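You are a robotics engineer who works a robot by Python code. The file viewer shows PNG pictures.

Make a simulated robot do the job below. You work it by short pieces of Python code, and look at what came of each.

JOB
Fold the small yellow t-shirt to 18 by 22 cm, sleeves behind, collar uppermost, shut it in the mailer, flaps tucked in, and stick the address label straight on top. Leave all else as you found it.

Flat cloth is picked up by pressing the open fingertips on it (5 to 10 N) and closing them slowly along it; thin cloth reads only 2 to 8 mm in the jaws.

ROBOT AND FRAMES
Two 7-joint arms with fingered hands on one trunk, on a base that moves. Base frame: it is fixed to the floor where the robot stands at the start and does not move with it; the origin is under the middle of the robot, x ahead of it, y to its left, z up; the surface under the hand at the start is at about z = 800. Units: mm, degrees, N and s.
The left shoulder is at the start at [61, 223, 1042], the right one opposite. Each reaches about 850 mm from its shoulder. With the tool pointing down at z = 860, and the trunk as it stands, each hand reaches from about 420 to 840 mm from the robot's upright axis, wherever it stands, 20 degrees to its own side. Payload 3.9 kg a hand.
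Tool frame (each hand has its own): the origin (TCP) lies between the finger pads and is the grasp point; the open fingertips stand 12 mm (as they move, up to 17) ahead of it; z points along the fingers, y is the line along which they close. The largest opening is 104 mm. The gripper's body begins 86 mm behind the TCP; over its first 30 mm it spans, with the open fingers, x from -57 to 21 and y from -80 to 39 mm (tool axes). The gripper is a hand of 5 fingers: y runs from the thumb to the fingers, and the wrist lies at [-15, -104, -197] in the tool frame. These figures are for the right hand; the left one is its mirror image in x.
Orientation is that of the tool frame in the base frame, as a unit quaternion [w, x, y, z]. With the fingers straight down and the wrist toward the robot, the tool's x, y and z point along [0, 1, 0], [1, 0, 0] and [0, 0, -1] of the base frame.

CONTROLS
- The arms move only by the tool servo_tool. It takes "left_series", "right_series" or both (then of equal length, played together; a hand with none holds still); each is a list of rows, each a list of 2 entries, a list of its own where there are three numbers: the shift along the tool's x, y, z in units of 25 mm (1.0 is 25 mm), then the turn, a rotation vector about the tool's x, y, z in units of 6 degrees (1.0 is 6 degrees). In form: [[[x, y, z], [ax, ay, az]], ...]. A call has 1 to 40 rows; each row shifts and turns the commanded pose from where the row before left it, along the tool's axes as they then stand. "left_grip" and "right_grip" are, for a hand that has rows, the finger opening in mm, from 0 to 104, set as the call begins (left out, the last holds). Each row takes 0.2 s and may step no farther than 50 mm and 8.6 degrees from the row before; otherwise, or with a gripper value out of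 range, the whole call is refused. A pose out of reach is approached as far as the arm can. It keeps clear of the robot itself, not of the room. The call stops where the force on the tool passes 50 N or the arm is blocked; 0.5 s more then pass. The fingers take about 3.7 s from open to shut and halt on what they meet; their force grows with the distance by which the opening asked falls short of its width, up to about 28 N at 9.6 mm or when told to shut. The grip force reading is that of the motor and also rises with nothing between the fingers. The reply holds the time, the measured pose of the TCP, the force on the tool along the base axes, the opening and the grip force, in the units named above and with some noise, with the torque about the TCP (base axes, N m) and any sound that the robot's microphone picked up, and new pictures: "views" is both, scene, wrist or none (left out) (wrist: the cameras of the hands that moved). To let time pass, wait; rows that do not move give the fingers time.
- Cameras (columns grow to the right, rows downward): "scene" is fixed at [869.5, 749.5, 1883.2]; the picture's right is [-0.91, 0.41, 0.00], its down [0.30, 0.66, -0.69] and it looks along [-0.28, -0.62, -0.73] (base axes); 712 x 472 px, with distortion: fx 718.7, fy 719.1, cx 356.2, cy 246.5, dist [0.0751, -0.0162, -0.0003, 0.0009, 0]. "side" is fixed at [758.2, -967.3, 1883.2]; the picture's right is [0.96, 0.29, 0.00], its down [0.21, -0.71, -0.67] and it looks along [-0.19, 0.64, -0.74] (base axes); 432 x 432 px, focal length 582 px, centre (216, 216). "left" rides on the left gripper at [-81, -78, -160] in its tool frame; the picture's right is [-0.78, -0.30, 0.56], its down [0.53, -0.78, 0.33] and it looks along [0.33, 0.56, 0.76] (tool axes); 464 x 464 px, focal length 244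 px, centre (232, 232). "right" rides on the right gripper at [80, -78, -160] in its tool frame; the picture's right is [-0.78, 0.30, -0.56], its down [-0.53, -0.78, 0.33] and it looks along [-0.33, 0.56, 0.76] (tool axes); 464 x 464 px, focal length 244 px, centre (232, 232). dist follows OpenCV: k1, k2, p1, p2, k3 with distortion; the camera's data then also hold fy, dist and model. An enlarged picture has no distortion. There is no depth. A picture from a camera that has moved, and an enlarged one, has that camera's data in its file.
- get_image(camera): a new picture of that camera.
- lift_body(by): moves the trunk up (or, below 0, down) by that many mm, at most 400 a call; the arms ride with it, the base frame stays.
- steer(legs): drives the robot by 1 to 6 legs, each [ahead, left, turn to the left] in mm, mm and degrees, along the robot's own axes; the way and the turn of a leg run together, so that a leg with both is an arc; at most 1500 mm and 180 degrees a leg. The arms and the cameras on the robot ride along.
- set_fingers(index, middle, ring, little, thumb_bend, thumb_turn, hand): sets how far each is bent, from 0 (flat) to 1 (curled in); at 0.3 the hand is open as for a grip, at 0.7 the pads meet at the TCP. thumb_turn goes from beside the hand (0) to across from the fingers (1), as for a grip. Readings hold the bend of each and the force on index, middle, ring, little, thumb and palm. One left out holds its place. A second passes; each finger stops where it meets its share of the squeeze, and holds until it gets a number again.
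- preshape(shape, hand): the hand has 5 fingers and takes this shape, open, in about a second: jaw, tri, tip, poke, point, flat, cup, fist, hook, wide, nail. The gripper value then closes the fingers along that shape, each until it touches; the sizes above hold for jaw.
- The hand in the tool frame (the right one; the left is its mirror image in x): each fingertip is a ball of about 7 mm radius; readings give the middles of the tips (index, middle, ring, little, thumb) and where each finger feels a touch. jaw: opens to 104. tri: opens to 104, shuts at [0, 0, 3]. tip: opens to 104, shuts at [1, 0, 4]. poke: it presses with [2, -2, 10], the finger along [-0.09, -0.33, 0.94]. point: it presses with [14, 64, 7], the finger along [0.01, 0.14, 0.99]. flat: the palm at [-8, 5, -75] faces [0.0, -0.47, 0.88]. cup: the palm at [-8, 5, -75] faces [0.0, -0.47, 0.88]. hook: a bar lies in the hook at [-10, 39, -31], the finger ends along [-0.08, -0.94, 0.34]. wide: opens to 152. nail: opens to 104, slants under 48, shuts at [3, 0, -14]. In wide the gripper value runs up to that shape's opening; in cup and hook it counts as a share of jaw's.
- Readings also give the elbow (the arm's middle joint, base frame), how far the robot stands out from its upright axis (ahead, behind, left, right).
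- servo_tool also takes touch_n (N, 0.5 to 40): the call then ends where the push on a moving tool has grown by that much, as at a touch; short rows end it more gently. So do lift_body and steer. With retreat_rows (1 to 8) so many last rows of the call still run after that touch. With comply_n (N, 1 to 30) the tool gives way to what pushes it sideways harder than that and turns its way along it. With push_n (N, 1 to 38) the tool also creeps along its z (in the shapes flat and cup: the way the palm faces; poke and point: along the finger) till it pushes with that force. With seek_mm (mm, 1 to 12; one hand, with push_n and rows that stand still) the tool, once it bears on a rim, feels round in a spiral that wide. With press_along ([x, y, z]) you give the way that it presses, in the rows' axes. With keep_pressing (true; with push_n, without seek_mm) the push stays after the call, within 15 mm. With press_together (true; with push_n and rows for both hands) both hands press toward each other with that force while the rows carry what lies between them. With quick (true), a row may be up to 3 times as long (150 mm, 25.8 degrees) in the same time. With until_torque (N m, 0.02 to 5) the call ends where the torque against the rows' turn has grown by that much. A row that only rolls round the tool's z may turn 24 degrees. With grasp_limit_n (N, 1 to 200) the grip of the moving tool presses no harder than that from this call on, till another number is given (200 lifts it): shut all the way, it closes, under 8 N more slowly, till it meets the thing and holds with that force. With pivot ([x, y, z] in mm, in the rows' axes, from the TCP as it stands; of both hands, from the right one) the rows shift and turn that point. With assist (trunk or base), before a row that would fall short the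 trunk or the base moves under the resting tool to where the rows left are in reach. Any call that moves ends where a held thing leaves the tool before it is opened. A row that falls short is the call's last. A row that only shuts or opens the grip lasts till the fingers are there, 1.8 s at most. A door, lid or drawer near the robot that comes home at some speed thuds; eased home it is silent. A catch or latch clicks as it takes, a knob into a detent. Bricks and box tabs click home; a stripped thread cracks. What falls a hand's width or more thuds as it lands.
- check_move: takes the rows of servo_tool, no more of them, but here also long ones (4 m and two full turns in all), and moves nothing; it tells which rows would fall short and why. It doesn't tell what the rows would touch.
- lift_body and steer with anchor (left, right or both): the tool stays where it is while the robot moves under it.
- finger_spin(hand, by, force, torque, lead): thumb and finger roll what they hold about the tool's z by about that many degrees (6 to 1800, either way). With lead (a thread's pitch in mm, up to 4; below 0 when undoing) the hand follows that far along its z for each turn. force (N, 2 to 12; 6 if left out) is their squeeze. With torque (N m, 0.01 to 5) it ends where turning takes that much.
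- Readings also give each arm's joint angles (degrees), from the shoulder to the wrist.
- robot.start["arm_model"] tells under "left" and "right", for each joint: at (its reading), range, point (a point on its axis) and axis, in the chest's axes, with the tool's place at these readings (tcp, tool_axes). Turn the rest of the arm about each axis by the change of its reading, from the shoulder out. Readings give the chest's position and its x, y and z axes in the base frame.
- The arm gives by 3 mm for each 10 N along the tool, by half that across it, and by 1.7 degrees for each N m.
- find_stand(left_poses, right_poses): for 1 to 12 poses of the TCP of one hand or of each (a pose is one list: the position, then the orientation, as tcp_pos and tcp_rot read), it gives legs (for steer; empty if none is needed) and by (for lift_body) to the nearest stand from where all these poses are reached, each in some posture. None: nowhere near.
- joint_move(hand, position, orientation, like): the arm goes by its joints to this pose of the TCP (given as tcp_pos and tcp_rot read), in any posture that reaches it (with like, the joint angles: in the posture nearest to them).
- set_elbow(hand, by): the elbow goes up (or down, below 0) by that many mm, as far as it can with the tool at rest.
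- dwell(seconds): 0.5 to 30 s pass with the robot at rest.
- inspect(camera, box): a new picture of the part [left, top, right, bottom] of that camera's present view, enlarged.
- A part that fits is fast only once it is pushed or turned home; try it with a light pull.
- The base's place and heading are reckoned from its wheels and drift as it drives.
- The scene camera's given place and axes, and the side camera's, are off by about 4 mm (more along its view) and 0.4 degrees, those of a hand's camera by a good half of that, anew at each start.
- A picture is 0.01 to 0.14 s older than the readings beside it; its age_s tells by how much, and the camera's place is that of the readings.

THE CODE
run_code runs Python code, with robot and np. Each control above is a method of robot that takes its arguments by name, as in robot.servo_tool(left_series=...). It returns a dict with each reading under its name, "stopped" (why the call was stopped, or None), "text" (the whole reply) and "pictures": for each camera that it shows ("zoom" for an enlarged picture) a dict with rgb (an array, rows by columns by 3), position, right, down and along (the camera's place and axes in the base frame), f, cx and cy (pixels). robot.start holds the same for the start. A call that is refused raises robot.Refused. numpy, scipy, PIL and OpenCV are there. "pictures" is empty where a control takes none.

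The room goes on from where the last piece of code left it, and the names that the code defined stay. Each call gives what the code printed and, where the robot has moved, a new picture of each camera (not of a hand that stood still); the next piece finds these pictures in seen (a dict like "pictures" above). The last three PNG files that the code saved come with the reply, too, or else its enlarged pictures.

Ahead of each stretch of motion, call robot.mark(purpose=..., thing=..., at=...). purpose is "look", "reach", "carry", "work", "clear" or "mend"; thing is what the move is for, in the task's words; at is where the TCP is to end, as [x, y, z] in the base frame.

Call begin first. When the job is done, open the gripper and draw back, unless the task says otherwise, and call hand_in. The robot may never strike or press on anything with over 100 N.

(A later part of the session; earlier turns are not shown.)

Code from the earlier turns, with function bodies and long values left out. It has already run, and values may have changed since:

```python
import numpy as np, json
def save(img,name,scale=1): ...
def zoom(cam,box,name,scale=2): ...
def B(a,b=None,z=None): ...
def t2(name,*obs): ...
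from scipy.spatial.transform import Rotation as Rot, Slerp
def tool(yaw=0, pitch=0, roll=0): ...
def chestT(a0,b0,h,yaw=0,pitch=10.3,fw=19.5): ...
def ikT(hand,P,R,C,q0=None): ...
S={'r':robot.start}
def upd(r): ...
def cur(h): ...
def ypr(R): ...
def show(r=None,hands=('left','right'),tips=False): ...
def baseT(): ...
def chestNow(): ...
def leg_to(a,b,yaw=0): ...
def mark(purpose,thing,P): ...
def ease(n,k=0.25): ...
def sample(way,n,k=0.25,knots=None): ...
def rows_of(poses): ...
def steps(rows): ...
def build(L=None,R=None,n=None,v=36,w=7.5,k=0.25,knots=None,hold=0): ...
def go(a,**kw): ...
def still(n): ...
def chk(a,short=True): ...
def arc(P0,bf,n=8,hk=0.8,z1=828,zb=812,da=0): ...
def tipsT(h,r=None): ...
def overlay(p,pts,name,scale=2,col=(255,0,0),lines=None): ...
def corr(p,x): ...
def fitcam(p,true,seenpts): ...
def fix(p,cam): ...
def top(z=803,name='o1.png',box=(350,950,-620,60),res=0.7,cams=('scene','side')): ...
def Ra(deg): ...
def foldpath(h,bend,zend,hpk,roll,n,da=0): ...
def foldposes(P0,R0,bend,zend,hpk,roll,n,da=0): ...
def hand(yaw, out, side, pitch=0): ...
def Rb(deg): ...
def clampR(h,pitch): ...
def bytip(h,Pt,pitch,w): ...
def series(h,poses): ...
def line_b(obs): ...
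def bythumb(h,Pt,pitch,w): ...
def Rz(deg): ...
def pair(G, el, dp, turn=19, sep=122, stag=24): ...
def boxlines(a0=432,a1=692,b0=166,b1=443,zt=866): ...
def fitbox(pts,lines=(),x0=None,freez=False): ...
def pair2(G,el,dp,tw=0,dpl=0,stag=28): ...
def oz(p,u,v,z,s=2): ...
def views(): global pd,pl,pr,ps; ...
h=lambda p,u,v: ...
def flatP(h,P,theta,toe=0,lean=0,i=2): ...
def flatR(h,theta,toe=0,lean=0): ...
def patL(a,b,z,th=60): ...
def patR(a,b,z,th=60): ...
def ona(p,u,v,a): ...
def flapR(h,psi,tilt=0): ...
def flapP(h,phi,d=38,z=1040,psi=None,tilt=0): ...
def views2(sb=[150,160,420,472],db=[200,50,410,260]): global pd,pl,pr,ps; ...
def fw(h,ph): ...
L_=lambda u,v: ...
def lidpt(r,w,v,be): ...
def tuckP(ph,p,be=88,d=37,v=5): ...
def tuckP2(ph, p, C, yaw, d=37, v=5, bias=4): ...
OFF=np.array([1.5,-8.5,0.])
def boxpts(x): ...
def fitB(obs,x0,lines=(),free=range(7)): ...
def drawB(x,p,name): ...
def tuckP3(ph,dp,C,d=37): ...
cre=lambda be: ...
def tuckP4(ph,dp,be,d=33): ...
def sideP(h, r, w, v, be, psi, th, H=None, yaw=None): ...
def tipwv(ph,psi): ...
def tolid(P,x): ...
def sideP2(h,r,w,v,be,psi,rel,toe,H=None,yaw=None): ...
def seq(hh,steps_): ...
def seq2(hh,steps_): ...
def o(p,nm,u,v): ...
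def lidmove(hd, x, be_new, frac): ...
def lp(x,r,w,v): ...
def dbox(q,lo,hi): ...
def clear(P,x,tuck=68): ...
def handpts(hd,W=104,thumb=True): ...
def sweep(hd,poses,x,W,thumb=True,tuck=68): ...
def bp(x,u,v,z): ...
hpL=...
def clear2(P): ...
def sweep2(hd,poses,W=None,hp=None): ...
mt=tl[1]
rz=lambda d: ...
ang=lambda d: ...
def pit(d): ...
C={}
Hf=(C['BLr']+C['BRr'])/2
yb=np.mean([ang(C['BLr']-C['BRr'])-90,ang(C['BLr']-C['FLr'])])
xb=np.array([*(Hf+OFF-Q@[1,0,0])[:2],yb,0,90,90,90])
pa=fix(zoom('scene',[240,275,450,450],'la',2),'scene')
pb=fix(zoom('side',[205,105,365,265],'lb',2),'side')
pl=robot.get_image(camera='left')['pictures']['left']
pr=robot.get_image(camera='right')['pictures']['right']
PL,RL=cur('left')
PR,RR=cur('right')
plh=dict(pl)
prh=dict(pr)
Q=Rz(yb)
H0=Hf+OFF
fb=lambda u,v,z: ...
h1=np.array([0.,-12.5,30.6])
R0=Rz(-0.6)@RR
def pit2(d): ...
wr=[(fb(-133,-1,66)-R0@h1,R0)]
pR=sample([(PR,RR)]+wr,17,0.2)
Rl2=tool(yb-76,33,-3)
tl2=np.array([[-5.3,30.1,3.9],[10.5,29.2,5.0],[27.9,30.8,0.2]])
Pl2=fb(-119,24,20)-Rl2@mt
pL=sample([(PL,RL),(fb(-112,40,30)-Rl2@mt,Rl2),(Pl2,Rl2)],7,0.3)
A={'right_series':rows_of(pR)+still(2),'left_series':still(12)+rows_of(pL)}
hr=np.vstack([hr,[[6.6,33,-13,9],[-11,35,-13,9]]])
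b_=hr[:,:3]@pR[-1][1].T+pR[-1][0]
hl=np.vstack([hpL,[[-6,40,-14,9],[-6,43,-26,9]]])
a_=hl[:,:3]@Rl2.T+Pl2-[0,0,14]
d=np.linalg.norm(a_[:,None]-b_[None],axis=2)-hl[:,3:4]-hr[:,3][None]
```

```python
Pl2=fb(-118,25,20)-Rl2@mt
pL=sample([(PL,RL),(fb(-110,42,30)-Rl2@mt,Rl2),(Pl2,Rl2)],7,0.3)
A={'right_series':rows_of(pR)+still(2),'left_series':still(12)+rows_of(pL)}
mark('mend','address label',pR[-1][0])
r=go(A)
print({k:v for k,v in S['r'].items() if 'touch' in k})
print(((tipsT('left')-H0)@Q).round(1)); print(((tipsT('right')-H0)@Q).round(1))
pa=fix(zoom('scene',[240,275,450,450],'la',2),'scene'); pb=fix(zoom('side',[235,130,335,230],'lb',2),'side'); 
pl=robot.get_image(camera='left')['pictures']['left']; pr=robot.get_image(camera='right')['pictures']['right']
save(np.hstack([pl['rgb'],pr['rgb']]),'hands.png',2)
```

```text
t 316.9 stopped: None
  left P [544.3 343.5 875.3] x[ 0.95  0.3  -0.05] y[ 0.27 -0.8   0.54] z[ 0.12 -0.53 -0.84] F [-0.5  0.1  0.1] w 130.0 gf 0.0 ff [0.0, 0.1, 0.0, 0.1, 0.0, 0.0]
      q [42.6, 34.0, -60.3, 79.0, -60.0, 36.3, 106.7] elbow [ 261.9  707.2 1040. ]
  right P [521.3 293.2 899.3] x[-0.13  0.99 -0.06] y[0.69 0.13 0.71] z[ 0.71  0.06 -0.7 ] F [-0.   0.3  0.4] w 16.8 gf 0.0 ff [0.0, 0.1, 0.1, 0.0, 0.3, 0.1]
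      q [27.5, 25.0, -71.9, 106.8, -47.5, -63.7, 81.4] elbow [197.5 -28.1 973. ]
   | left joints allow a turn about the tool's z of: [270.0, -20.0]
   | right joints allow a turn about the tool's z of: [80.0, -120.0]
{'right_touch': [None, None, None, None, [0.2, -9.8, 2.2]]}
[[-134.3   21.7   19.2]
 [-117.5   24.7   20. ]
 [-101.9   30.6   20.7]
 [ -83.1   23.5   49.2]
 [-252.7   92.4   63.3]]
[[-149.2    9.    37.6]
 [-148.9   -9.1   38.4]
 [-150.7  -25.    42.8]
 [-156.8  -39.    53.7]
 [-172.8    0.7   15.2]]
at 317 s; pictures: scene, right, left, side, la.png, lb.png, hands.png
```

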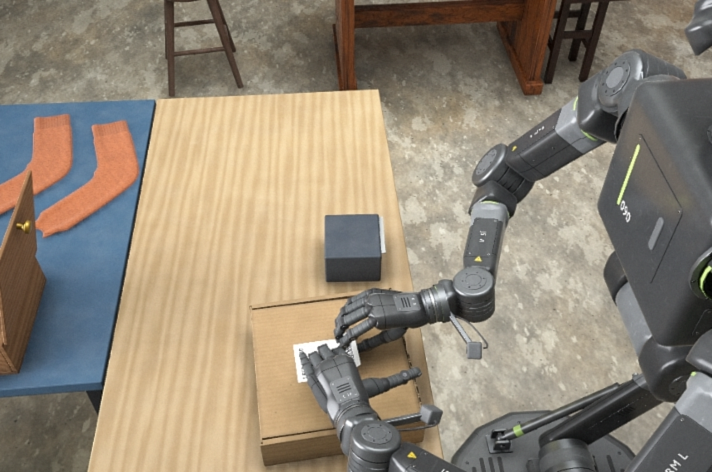

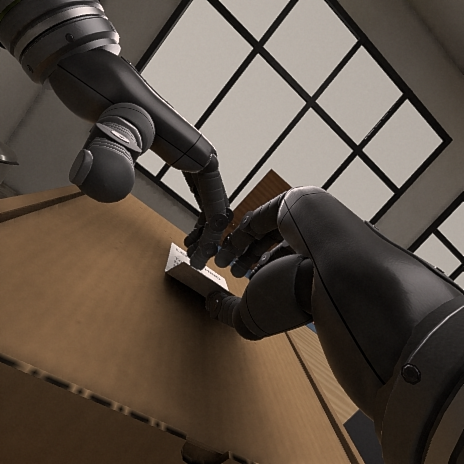

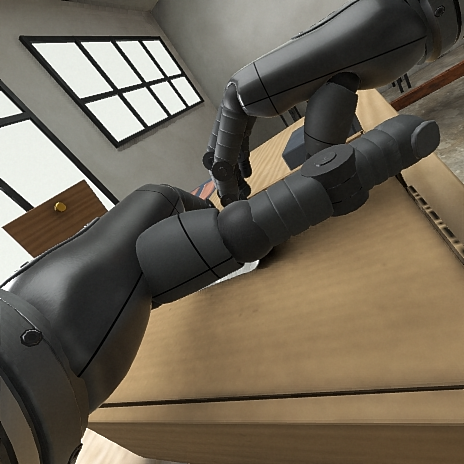

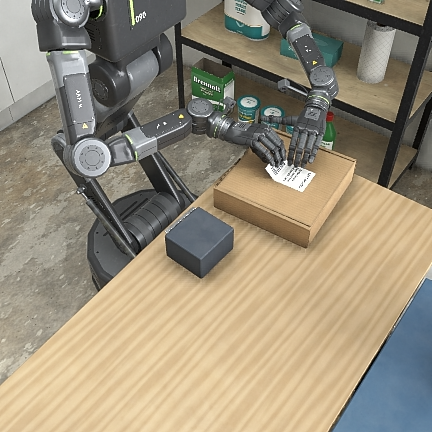

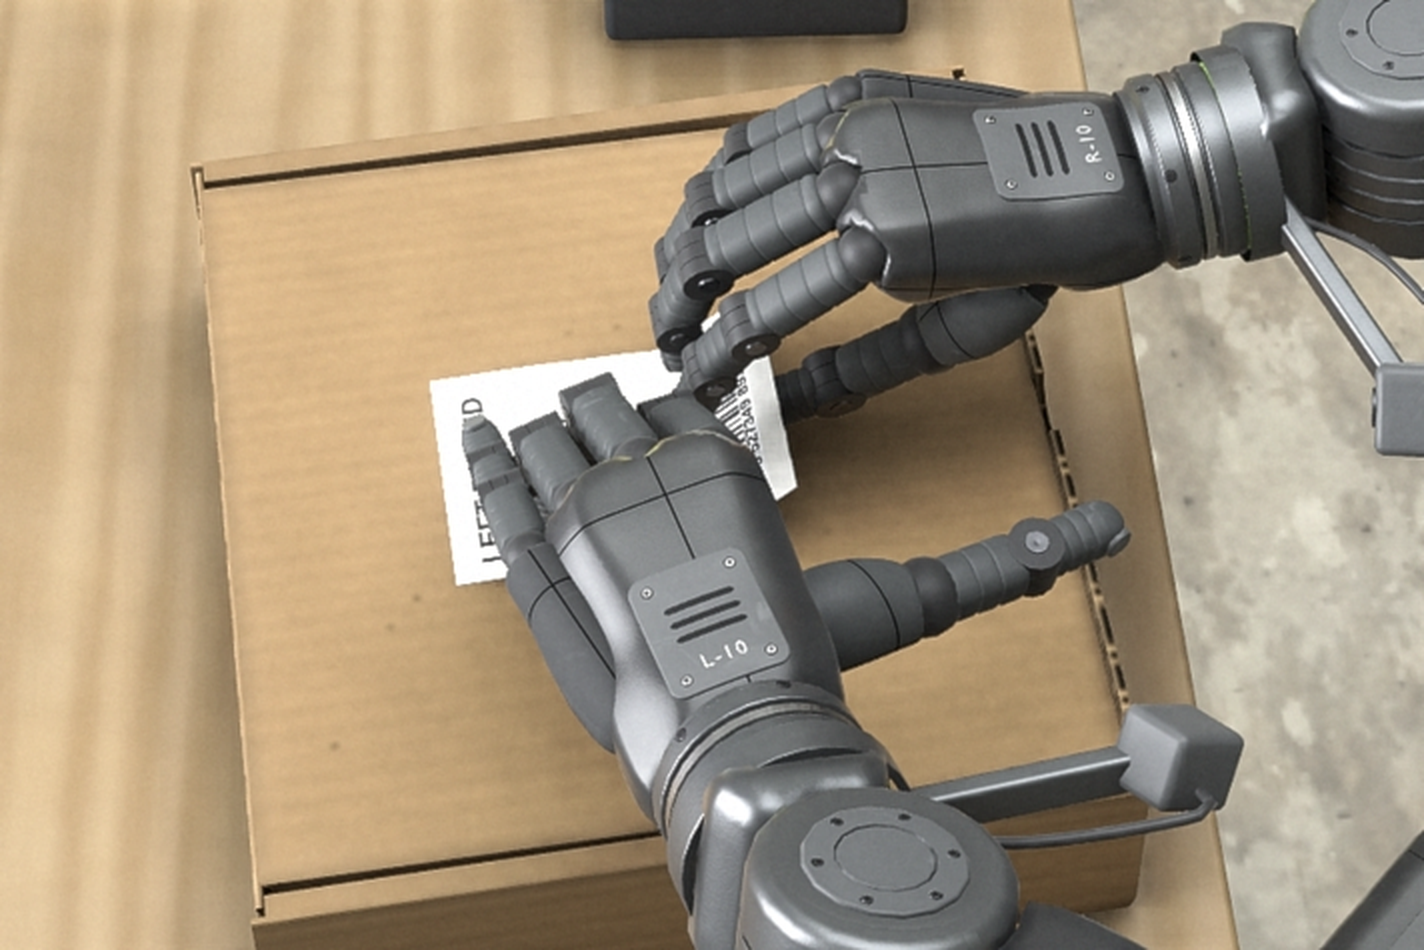

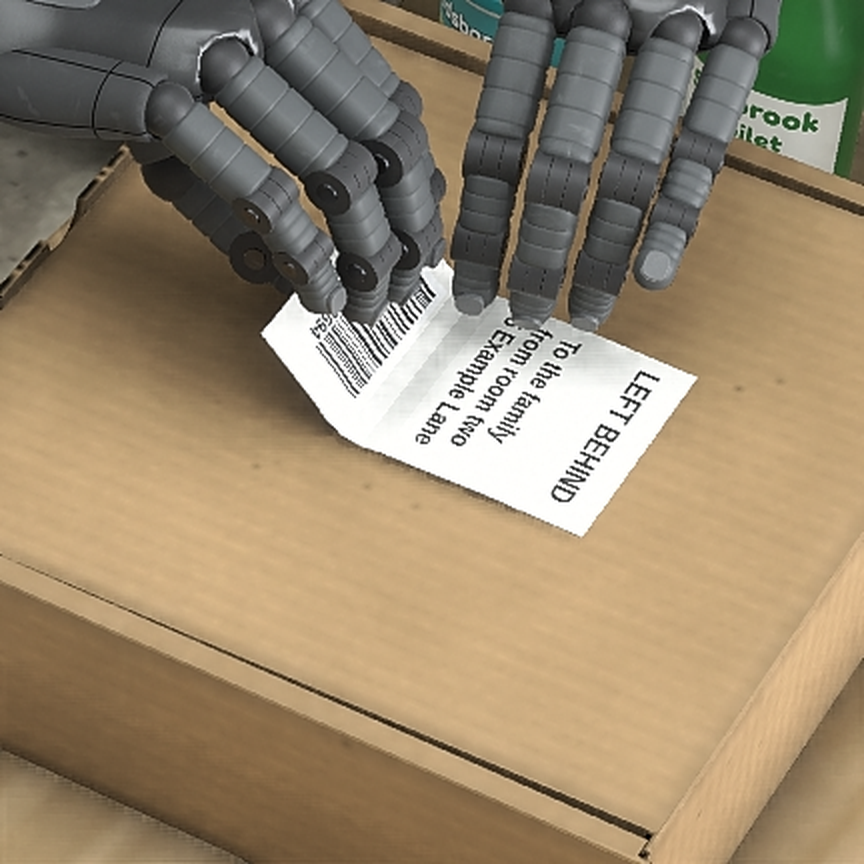

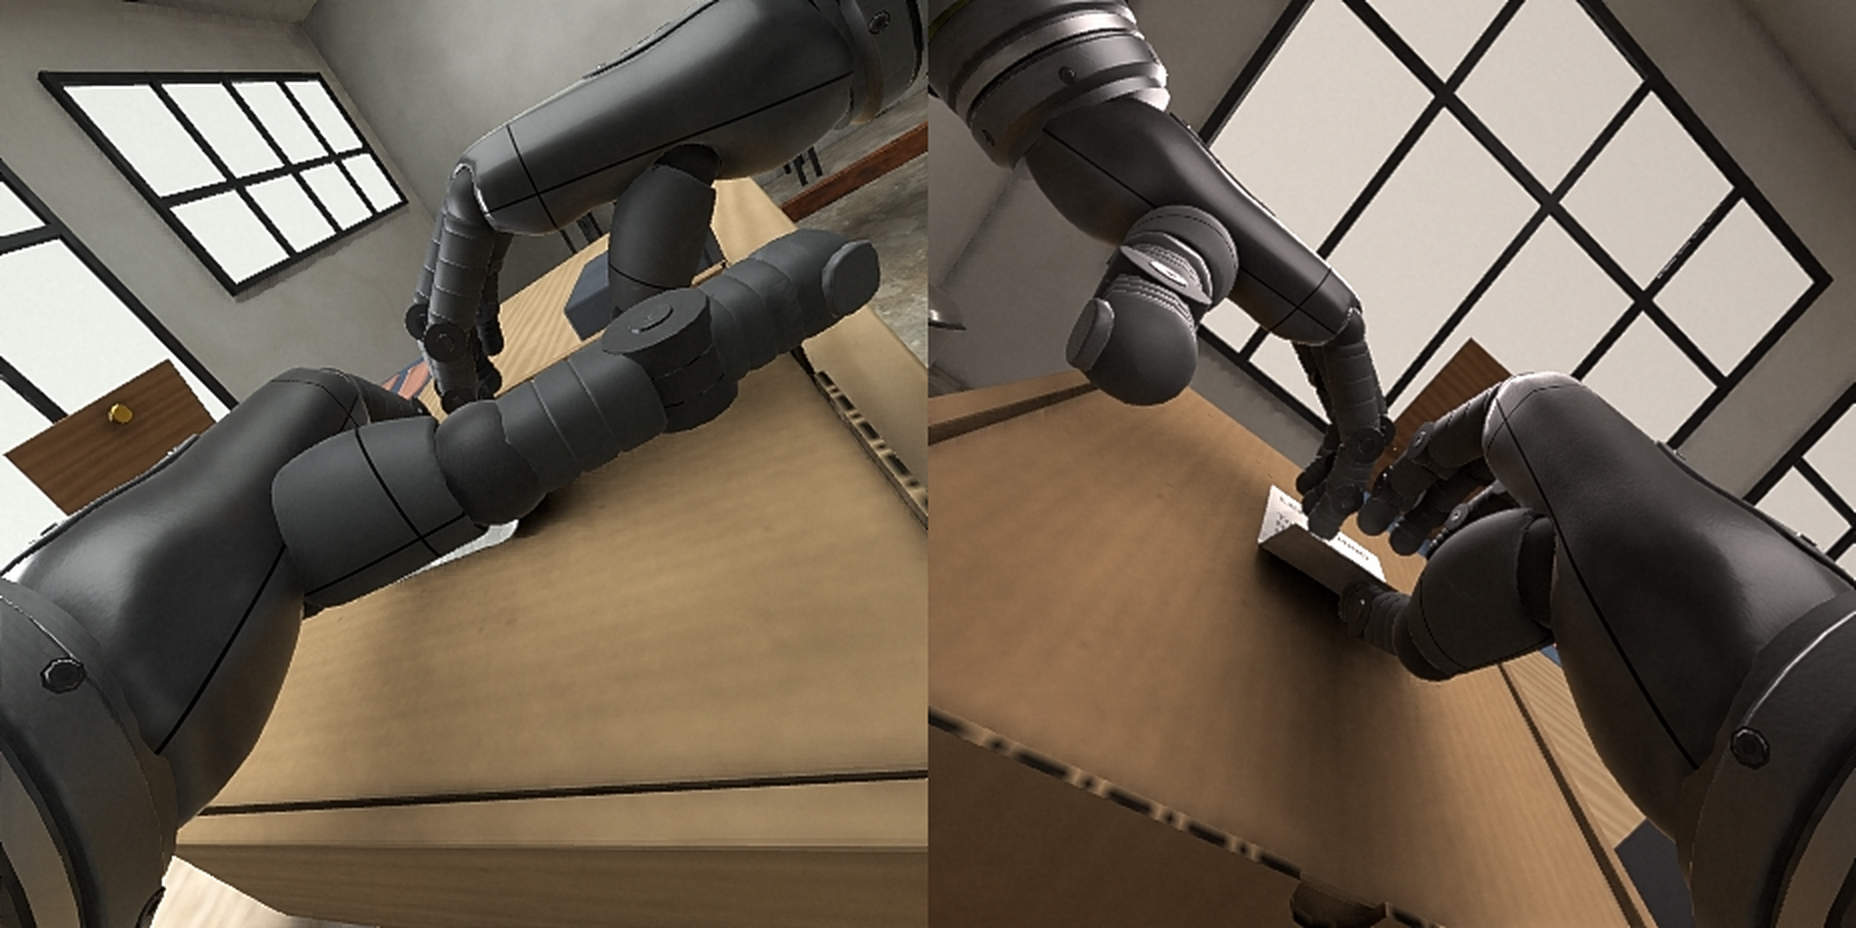

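```python
FRp=t2('FR',h(pa,430,381),h(pb,583,536)); FLp=t2('FL',h(pa,456,585),h(pb,698,378)); H1=oz(pb,363,445,FRp[2]); NR_=t2('NR',h(pb,261,333),h(pa,757,300)) 
for X in (FRp,FLp,H1): print(((X-Hf)@Q).round(1))
e1=ang(FLp-FRp)-90-yb; e2=ang(FRp-H1)-yb; print('far edge',e1,'right edge',e2)
if abs(e1)<2.5:
    PL,RL=cur('left'); Pp=PL+Q@[1.5,0,-25]
    A=build(L=[(Pp,RL)],n=8,hold=4); chk(A)
    mark('work','address label',Pp)
    r=go(A); show(r,['right'])
    print(((tipsT('left')-H0)@Q).round(1))
    pa=fix(zoom('scene',[240,275,450,450],'la',2),'scene'); pb=fix(zoom('side',[235,130,335,230],'lb',2),'side'); zoom('right',[130,200,290,360],'rz',2)
```

```text
FR T [617.  269.4 869.5] err [0.9, 0.9]
FL T [610.4 344.9 868.9] err [0.9, 0.9]
NR T [512.1 263.  893. ] err [0.1, 0.1]
[-68.6 -39.2   0.1]
[-68.7  36.7  -0.5]
[-137.3  -39.5    0.1]
far edge 0.05414443523579404 right edge 0.22630582941334954
{'left_series': (12, array([4., 0.]))} every row is in reach
t 319.9 stopped: None
  left P [547.1 344.6 862.4] x[ 0.95  0.3  -0.03] y[ 0.26 -0.78  0.56] z[ 0.14 -0.55 -0.82] F [-2.3  3.2 17.1] w 129.5 gf 8.5 ff [0.1, 16.9, 0.0, 0.1, 0.1, 0.0]
      q [40.3, 32.1, -57.8, 75.3, -57.7, 37.7, 100.7] elbow [ 257.1  697.  1029. ]
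   | left joints allow a turn about the tool's z of: [270.0, -20.0]
t 319.9 stopped: None
  right P [520.4 293.8 900. ] x[-0.13  0.99 -0.06] y[0.69 0.13 0.71] z[ 0.71  0.06 -0.7 ] F [ 0.1 -0.8  0.4] w 16.8 gf 0.0 ff [0.1, 0.1, 0.1, 0.0, 0.0, 0.0]
      q [27.6, 24.9, -71.9, 106.6, -47.5, -63.6, 81.4] elbow [198.5 -27.8 973. ]
   | left joints allow a turn about the tool's z of: [270.0, -20.0]
[[-131.4   22.9    7. ]
 [-116.6   25.3    6.8]
 [ -99.1   32.     8.9]
 [ -80.9   25.7   37.8]
 [-250.9   94.1   47.3]]
at 320 s; pictures: scene, left, side, la.png, lb.png, rz.png
```

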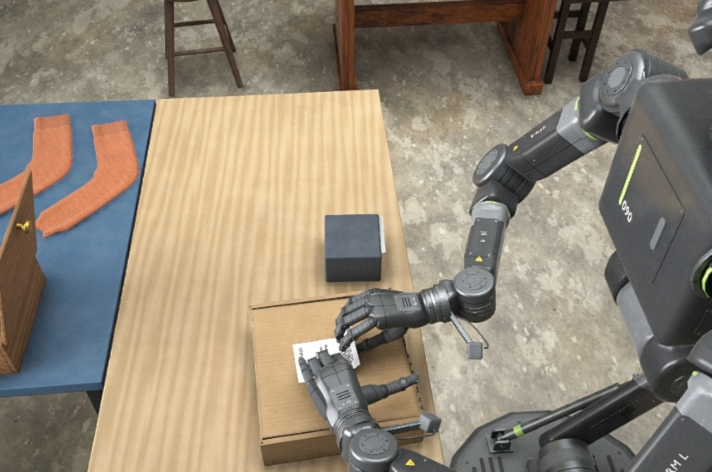

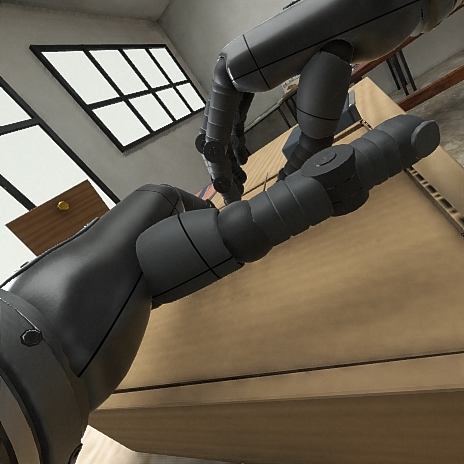

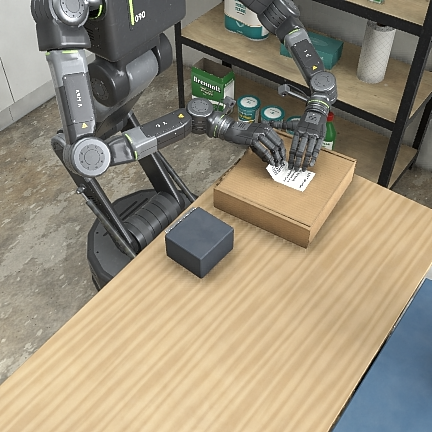

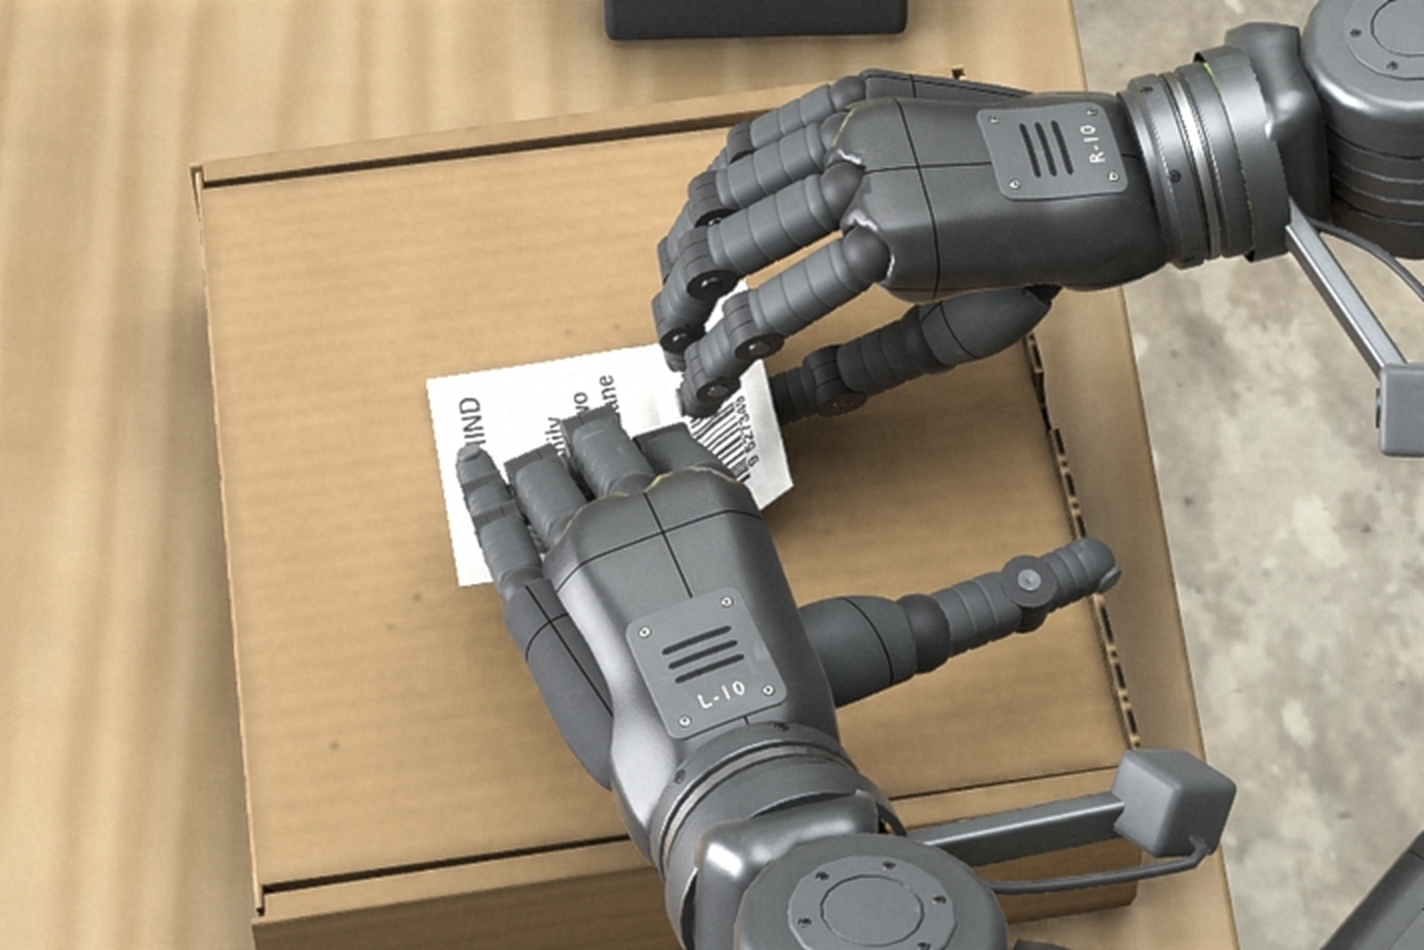

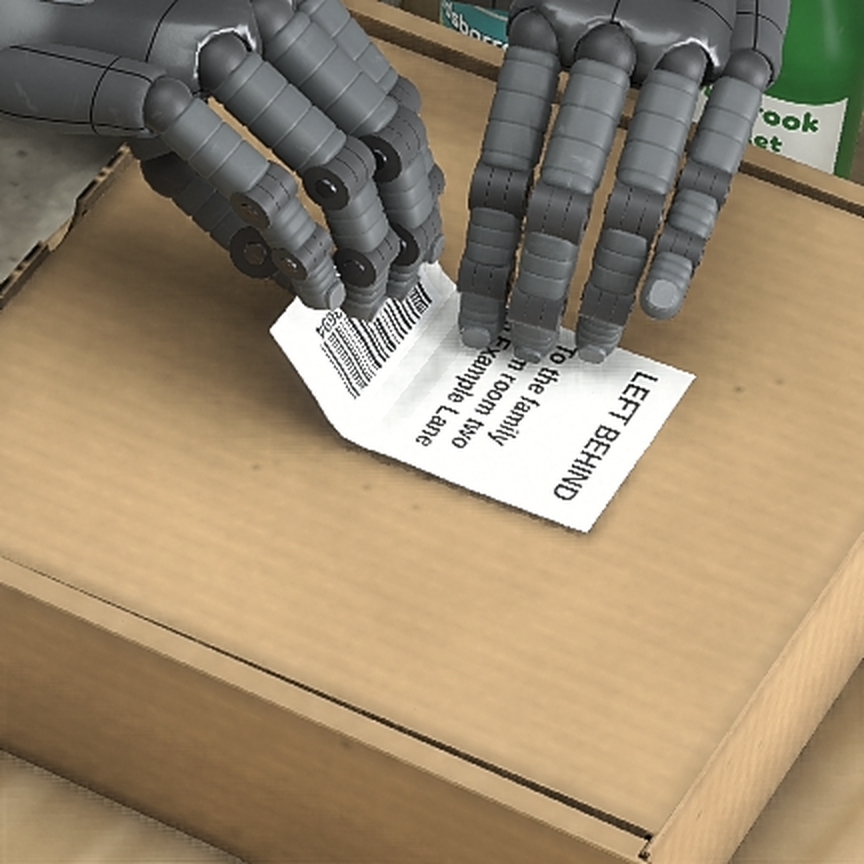

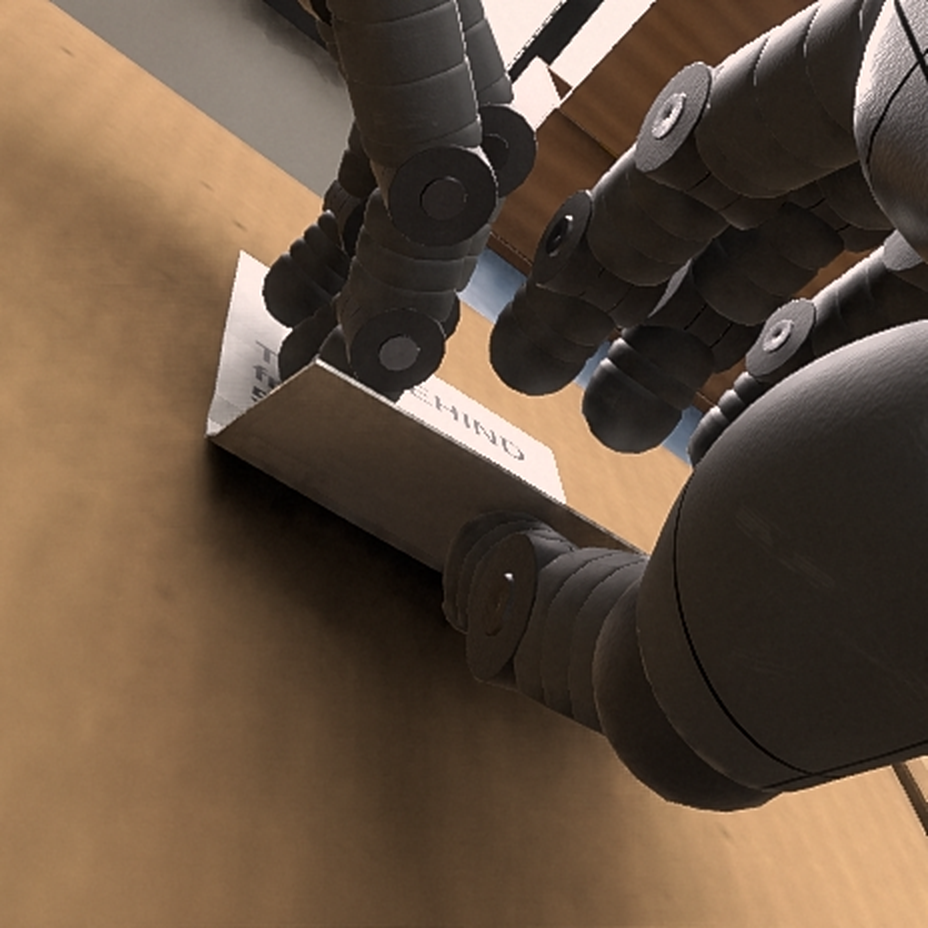

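```python
PR,RR=cur('right'); P1=PR+Q@[-22,0,0]
A=build(R=[(P1,RR)],n=6); 
mark('clear','address label',P1)
r=go(A,touch_n=9); show(r,['left'])
print({k:v for k,v in S['r'].items() if 'touch' in k})
pa=fix(zoom('scene',[240,275,450,450],'la',2),'scene'); pb=fix(zoom('side',[235,130,335,230],'lb',2),'side'); zoom('right',[130,200,290,360],'rz',2)
```

```text
t 322.5 stopped: None
  right P [499.5 291.8 899.4] x[-0.13  0.99 -0.06] y[0.69 0.13 0.71] z[ 0.71  0.06 -0.7 ] F [ 0.1 -0.4  0. ] w 16.8 gf 0.0 ff [0.0, 0.0, 0.0, 0.0, 0.1, 0.0]
      q [25.1, 25.8, -72.4, 109.6, -49.5, -65.2, 80.9] elbow [185.3 -32.6 969. ]
   | right joints allow a turn about the tool's z of: [80.0, -130.0]
t 322.5 stopped: None
  left P [545.8 343.3 862.1] x[ 0.95  0.3  -0.04] y[ 0.26 -0.78  0.56] z[ 0.14 -0.55 -0.82] F [-4.3  1.8 16.3] w 130.4 gf 7.9 ff [0.5, 15.6, 0.0, 0.0, 0.0, 0.0]
      q [40.3, 32.0, -58.0, 75.4, -57.7, 37.7, 100.8] elbow [ 257.1  697.  1029. ]
   | right joints allow a turn about the tool's z of: [80.0, -130.0]
{'left_touch': [[-4.8, 25.4, 9.1], [14.9, 30.2, 12.2], None, None, None]}
at 322 s; pictures: scene, right, side, la.png, lb.png, rz.png
```

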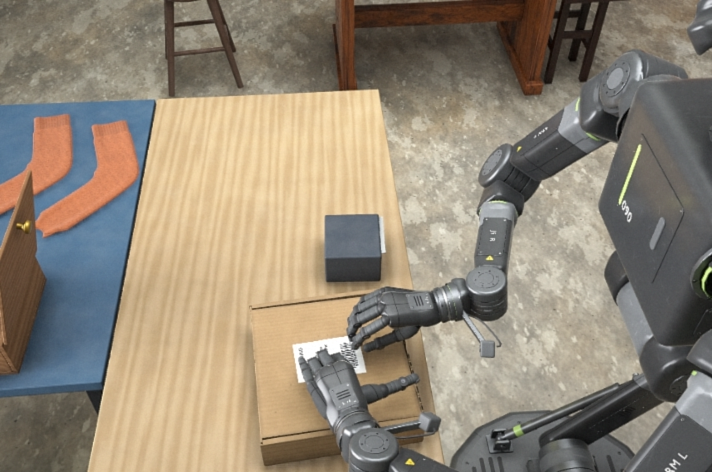

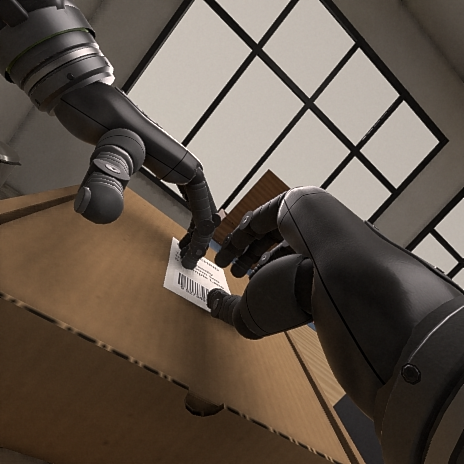

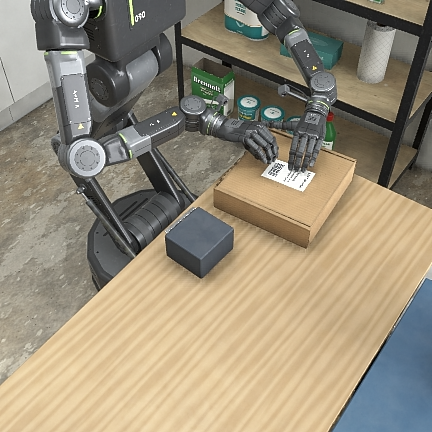

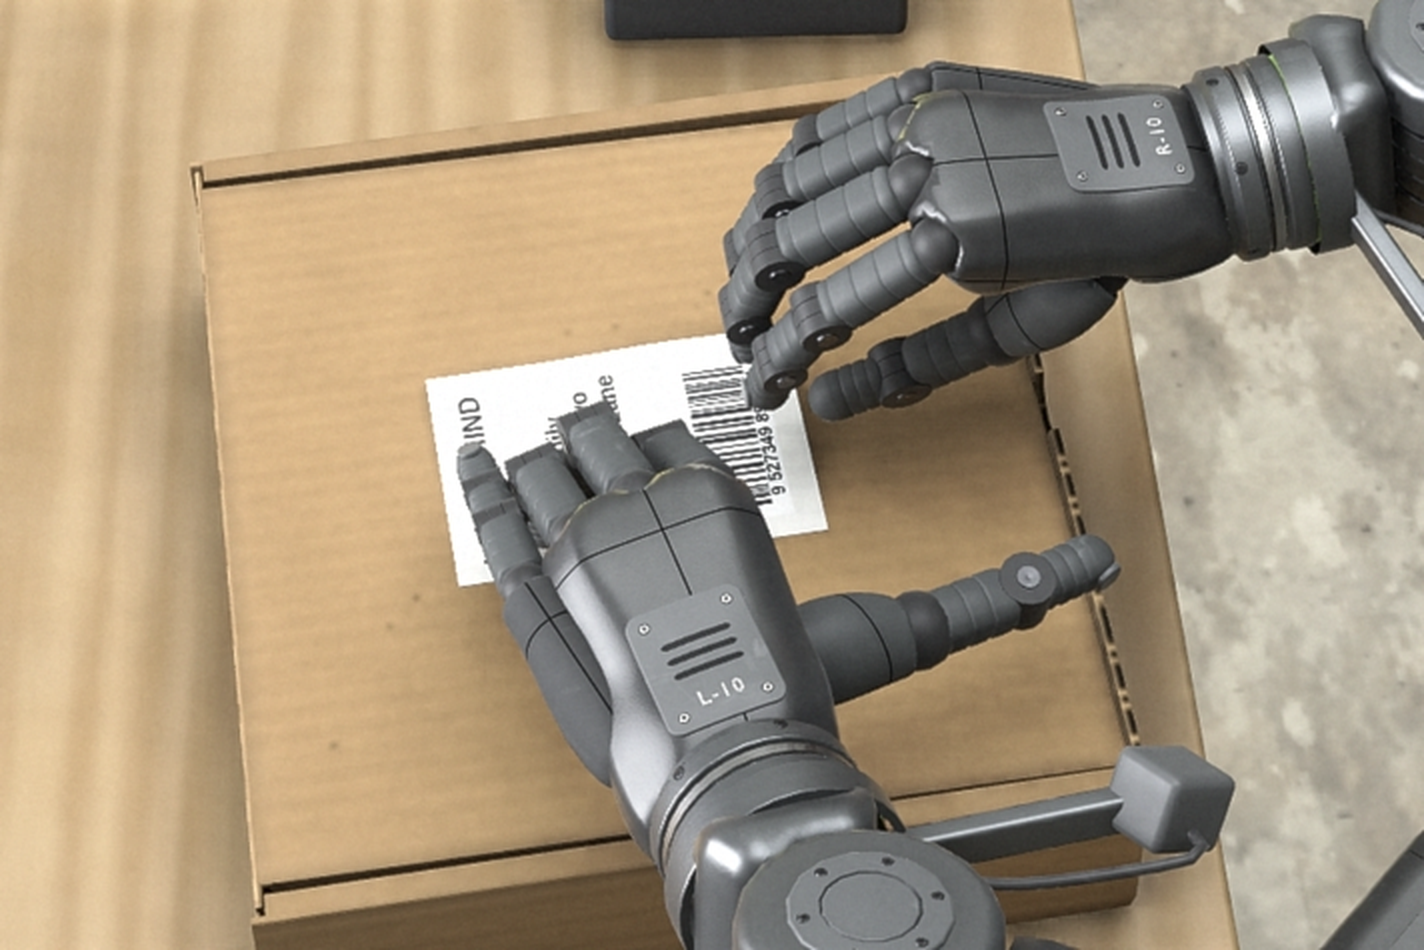

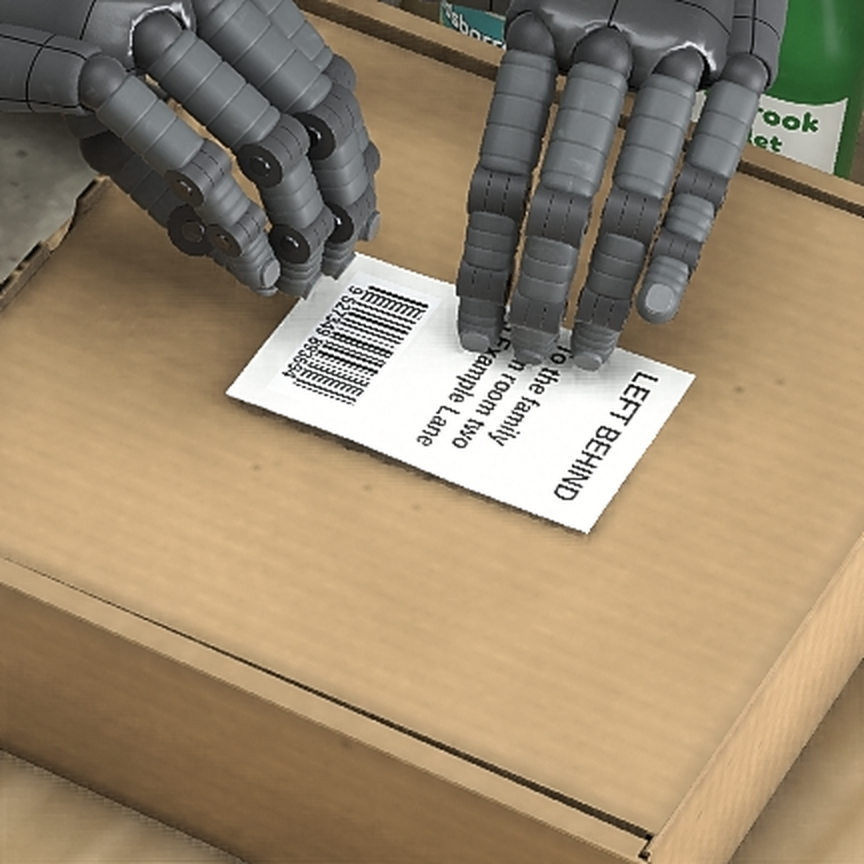

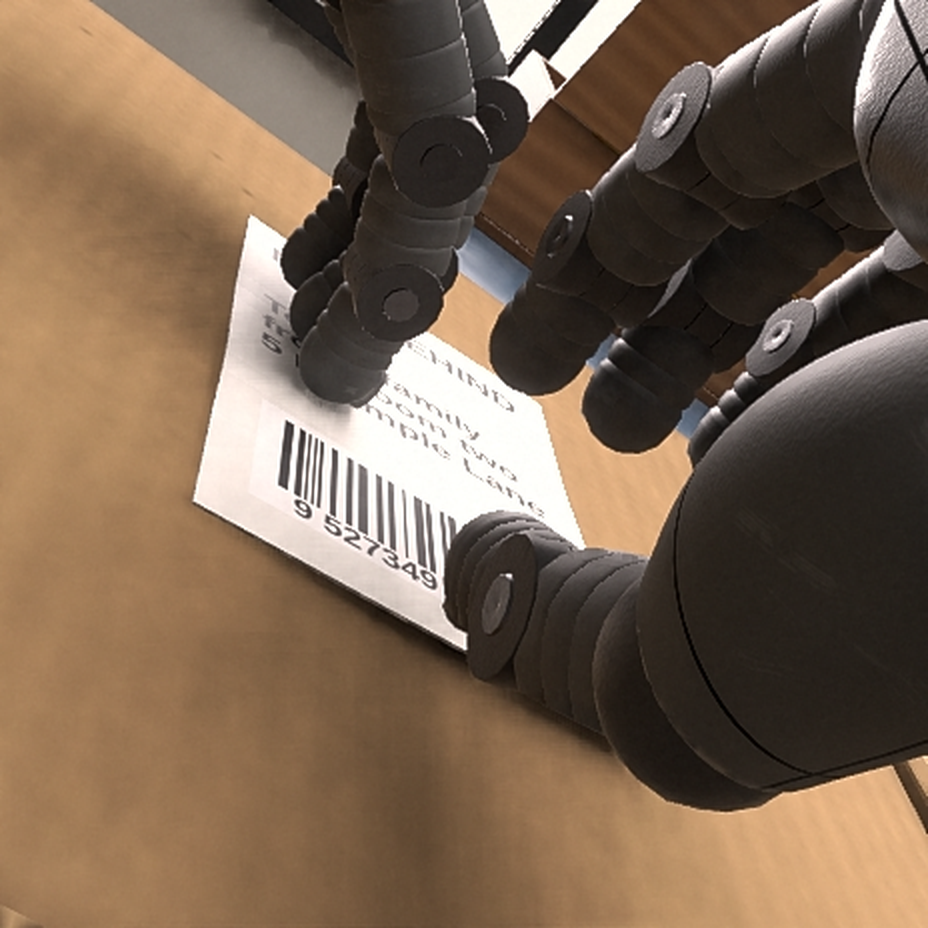

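```python
Pc=Pp.copy(); Rc=RL.copy()   # commanded pose of the left hand
tc=((Pc+Rc@mt-H0)@Q); print(tc.round(1))
def dab(frm,to,zp=-3.5,hold=2):
    f=np.array(frm,float); t=np.array(to,float); pts=[]
    for s,z in ((0,4),(0,12),(0.25,15),(0.75,15),(1,12),(1,6),(1,1),(1,zp))+((1,zp),)*hold: pts.append(np.r_[f+(t-f)*s,z])
    return pts
pts=dab(tc[:2],(-87,-1))+dab((-87,-1),(-125,-2))+dab((-125,-2),(-163,-1))
pL=[(Pc,Rc)]+[(fb(*p)-Rc@mt,Rc) for p in pts]
PR,RR=cur('right'); Rrest=tool(10,40,0); Prest=np.array([410,150,985.])
pR=sample([(PR,RR),(PR+Q@[-25,-15,35],RR),(Prest,Rrest)],12,0.3)
sweep2('right',pR[::2],[min(104,17+11.2*i) for i in range(7)])
A={'left_series':rows_of(pL)+still(1),'right_series':rows_of(pR)+still(19)}; print(len(A['left_series']),len(A['right_series'])); chk(A)
```

```text
[-117.3   24.8   -6.1]
0 [500. 292. 899.] box,disp,table [ 11. 181.  78.] [12  8 12]
1 [490. 287. 914.] box,disp,table [ 22. 185.  89.] [12  8 12]
2 [472. 270. 939.] box,disp,table [ 42. 183. 109.] [12  3 12]
3 [451. 243. 960.] box,disp,table [ 60. 176. 127.] [12  3 12]
4 [432. 207. 976.] box,disp,table [ 77. 151. 140.] [12 12 12]
5 [417. 169. 984.] box,disp,table [ 91. 123. 145.] [12 12 12]
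6 [410. 150. 985.] box,disp,table [ 96. 109. 143.] [12 12 12]
31 31
{'left_series': (31, array([19.9,  0. ])), 'right_series': (31, array([22.9,  1. ]))} every row is in reach
at 322 s; pictures: scene, side
```

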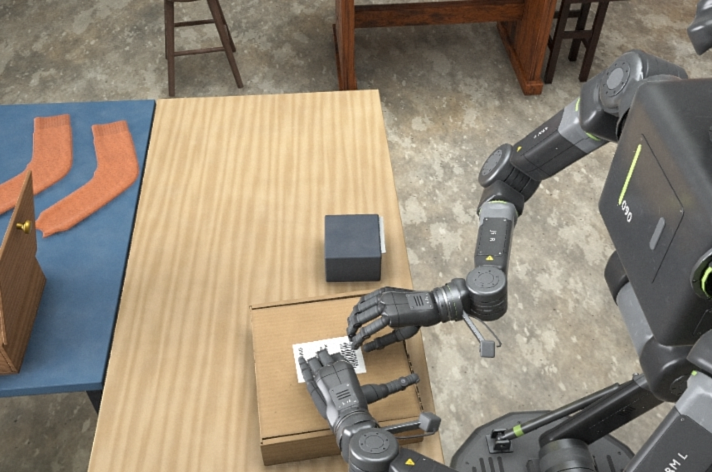

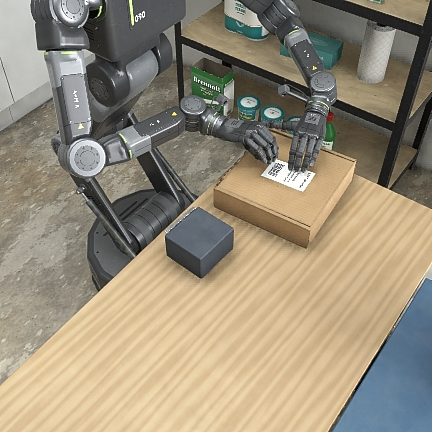

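```python
rowsL=rows_of(pL)
mark('work','address label',pL[10][0])
r=go({'left_series':rowsL[:10]+still(2),'right_series':rows_of(pR)},right_grip=104,grasp_limit_n=200)
print(((tipsT('left')-H0)@Q).round(1))
pa=fix(zoom('scene',[270,310,400,410],'la',2),'scene'); pb=fix(zoom('side',[245,135,325,215],'lb',2),'side')
```

```text
t 325.6 stopped: None
  left P [579.  319.6 861. ] x[ 0.95  0.3  -0.04] y[ 0.27 -0.79  0.56] z[ 0.14 -0.54 -0.83] F [-0.2  0.2 10.7] w 130.2 gf 5.3 ff [0.7, 9.9, 0.1, 0.0, 0.0, 0.0]
      q [44.5, 25.3, -58.5, 65.5, -57.6, 40.1, 99.4] elbow [ 283.7  662.  1032. ]
  right P [412.2 148.5 982.9] x[-0.17  0.98 -0.  ] y[0.75 0.14 0.64] z[ 0.64  0.11 -0.76] F [-0.  -0.5  0.6] w 97.5 gf 0.1 ff [0.0, 0.0, 0.0, 0.0, 0.0, 0.0]
      q [18.8, 62.1, -64.4, 143.8, -35.4, -63.9, 83.8] elbow [ 111.7 -187.1 1084. ]
   | left joints allow a turn about the tool's z of: [60.0, -20.0]
   | right joints allow a turn about the tool's z of: [0.0, -60.0]
[[-102.6   -6.1    5.2]
 [ -85.9   -1.5    7.2]
 [ -69.6    3.4    7.2]
 [ -51.    -2.4   35.9]
 [-220.9   66.1   47. ]]
at 328 s; pictures: scene, right, left, side, la.png, lb.png
```

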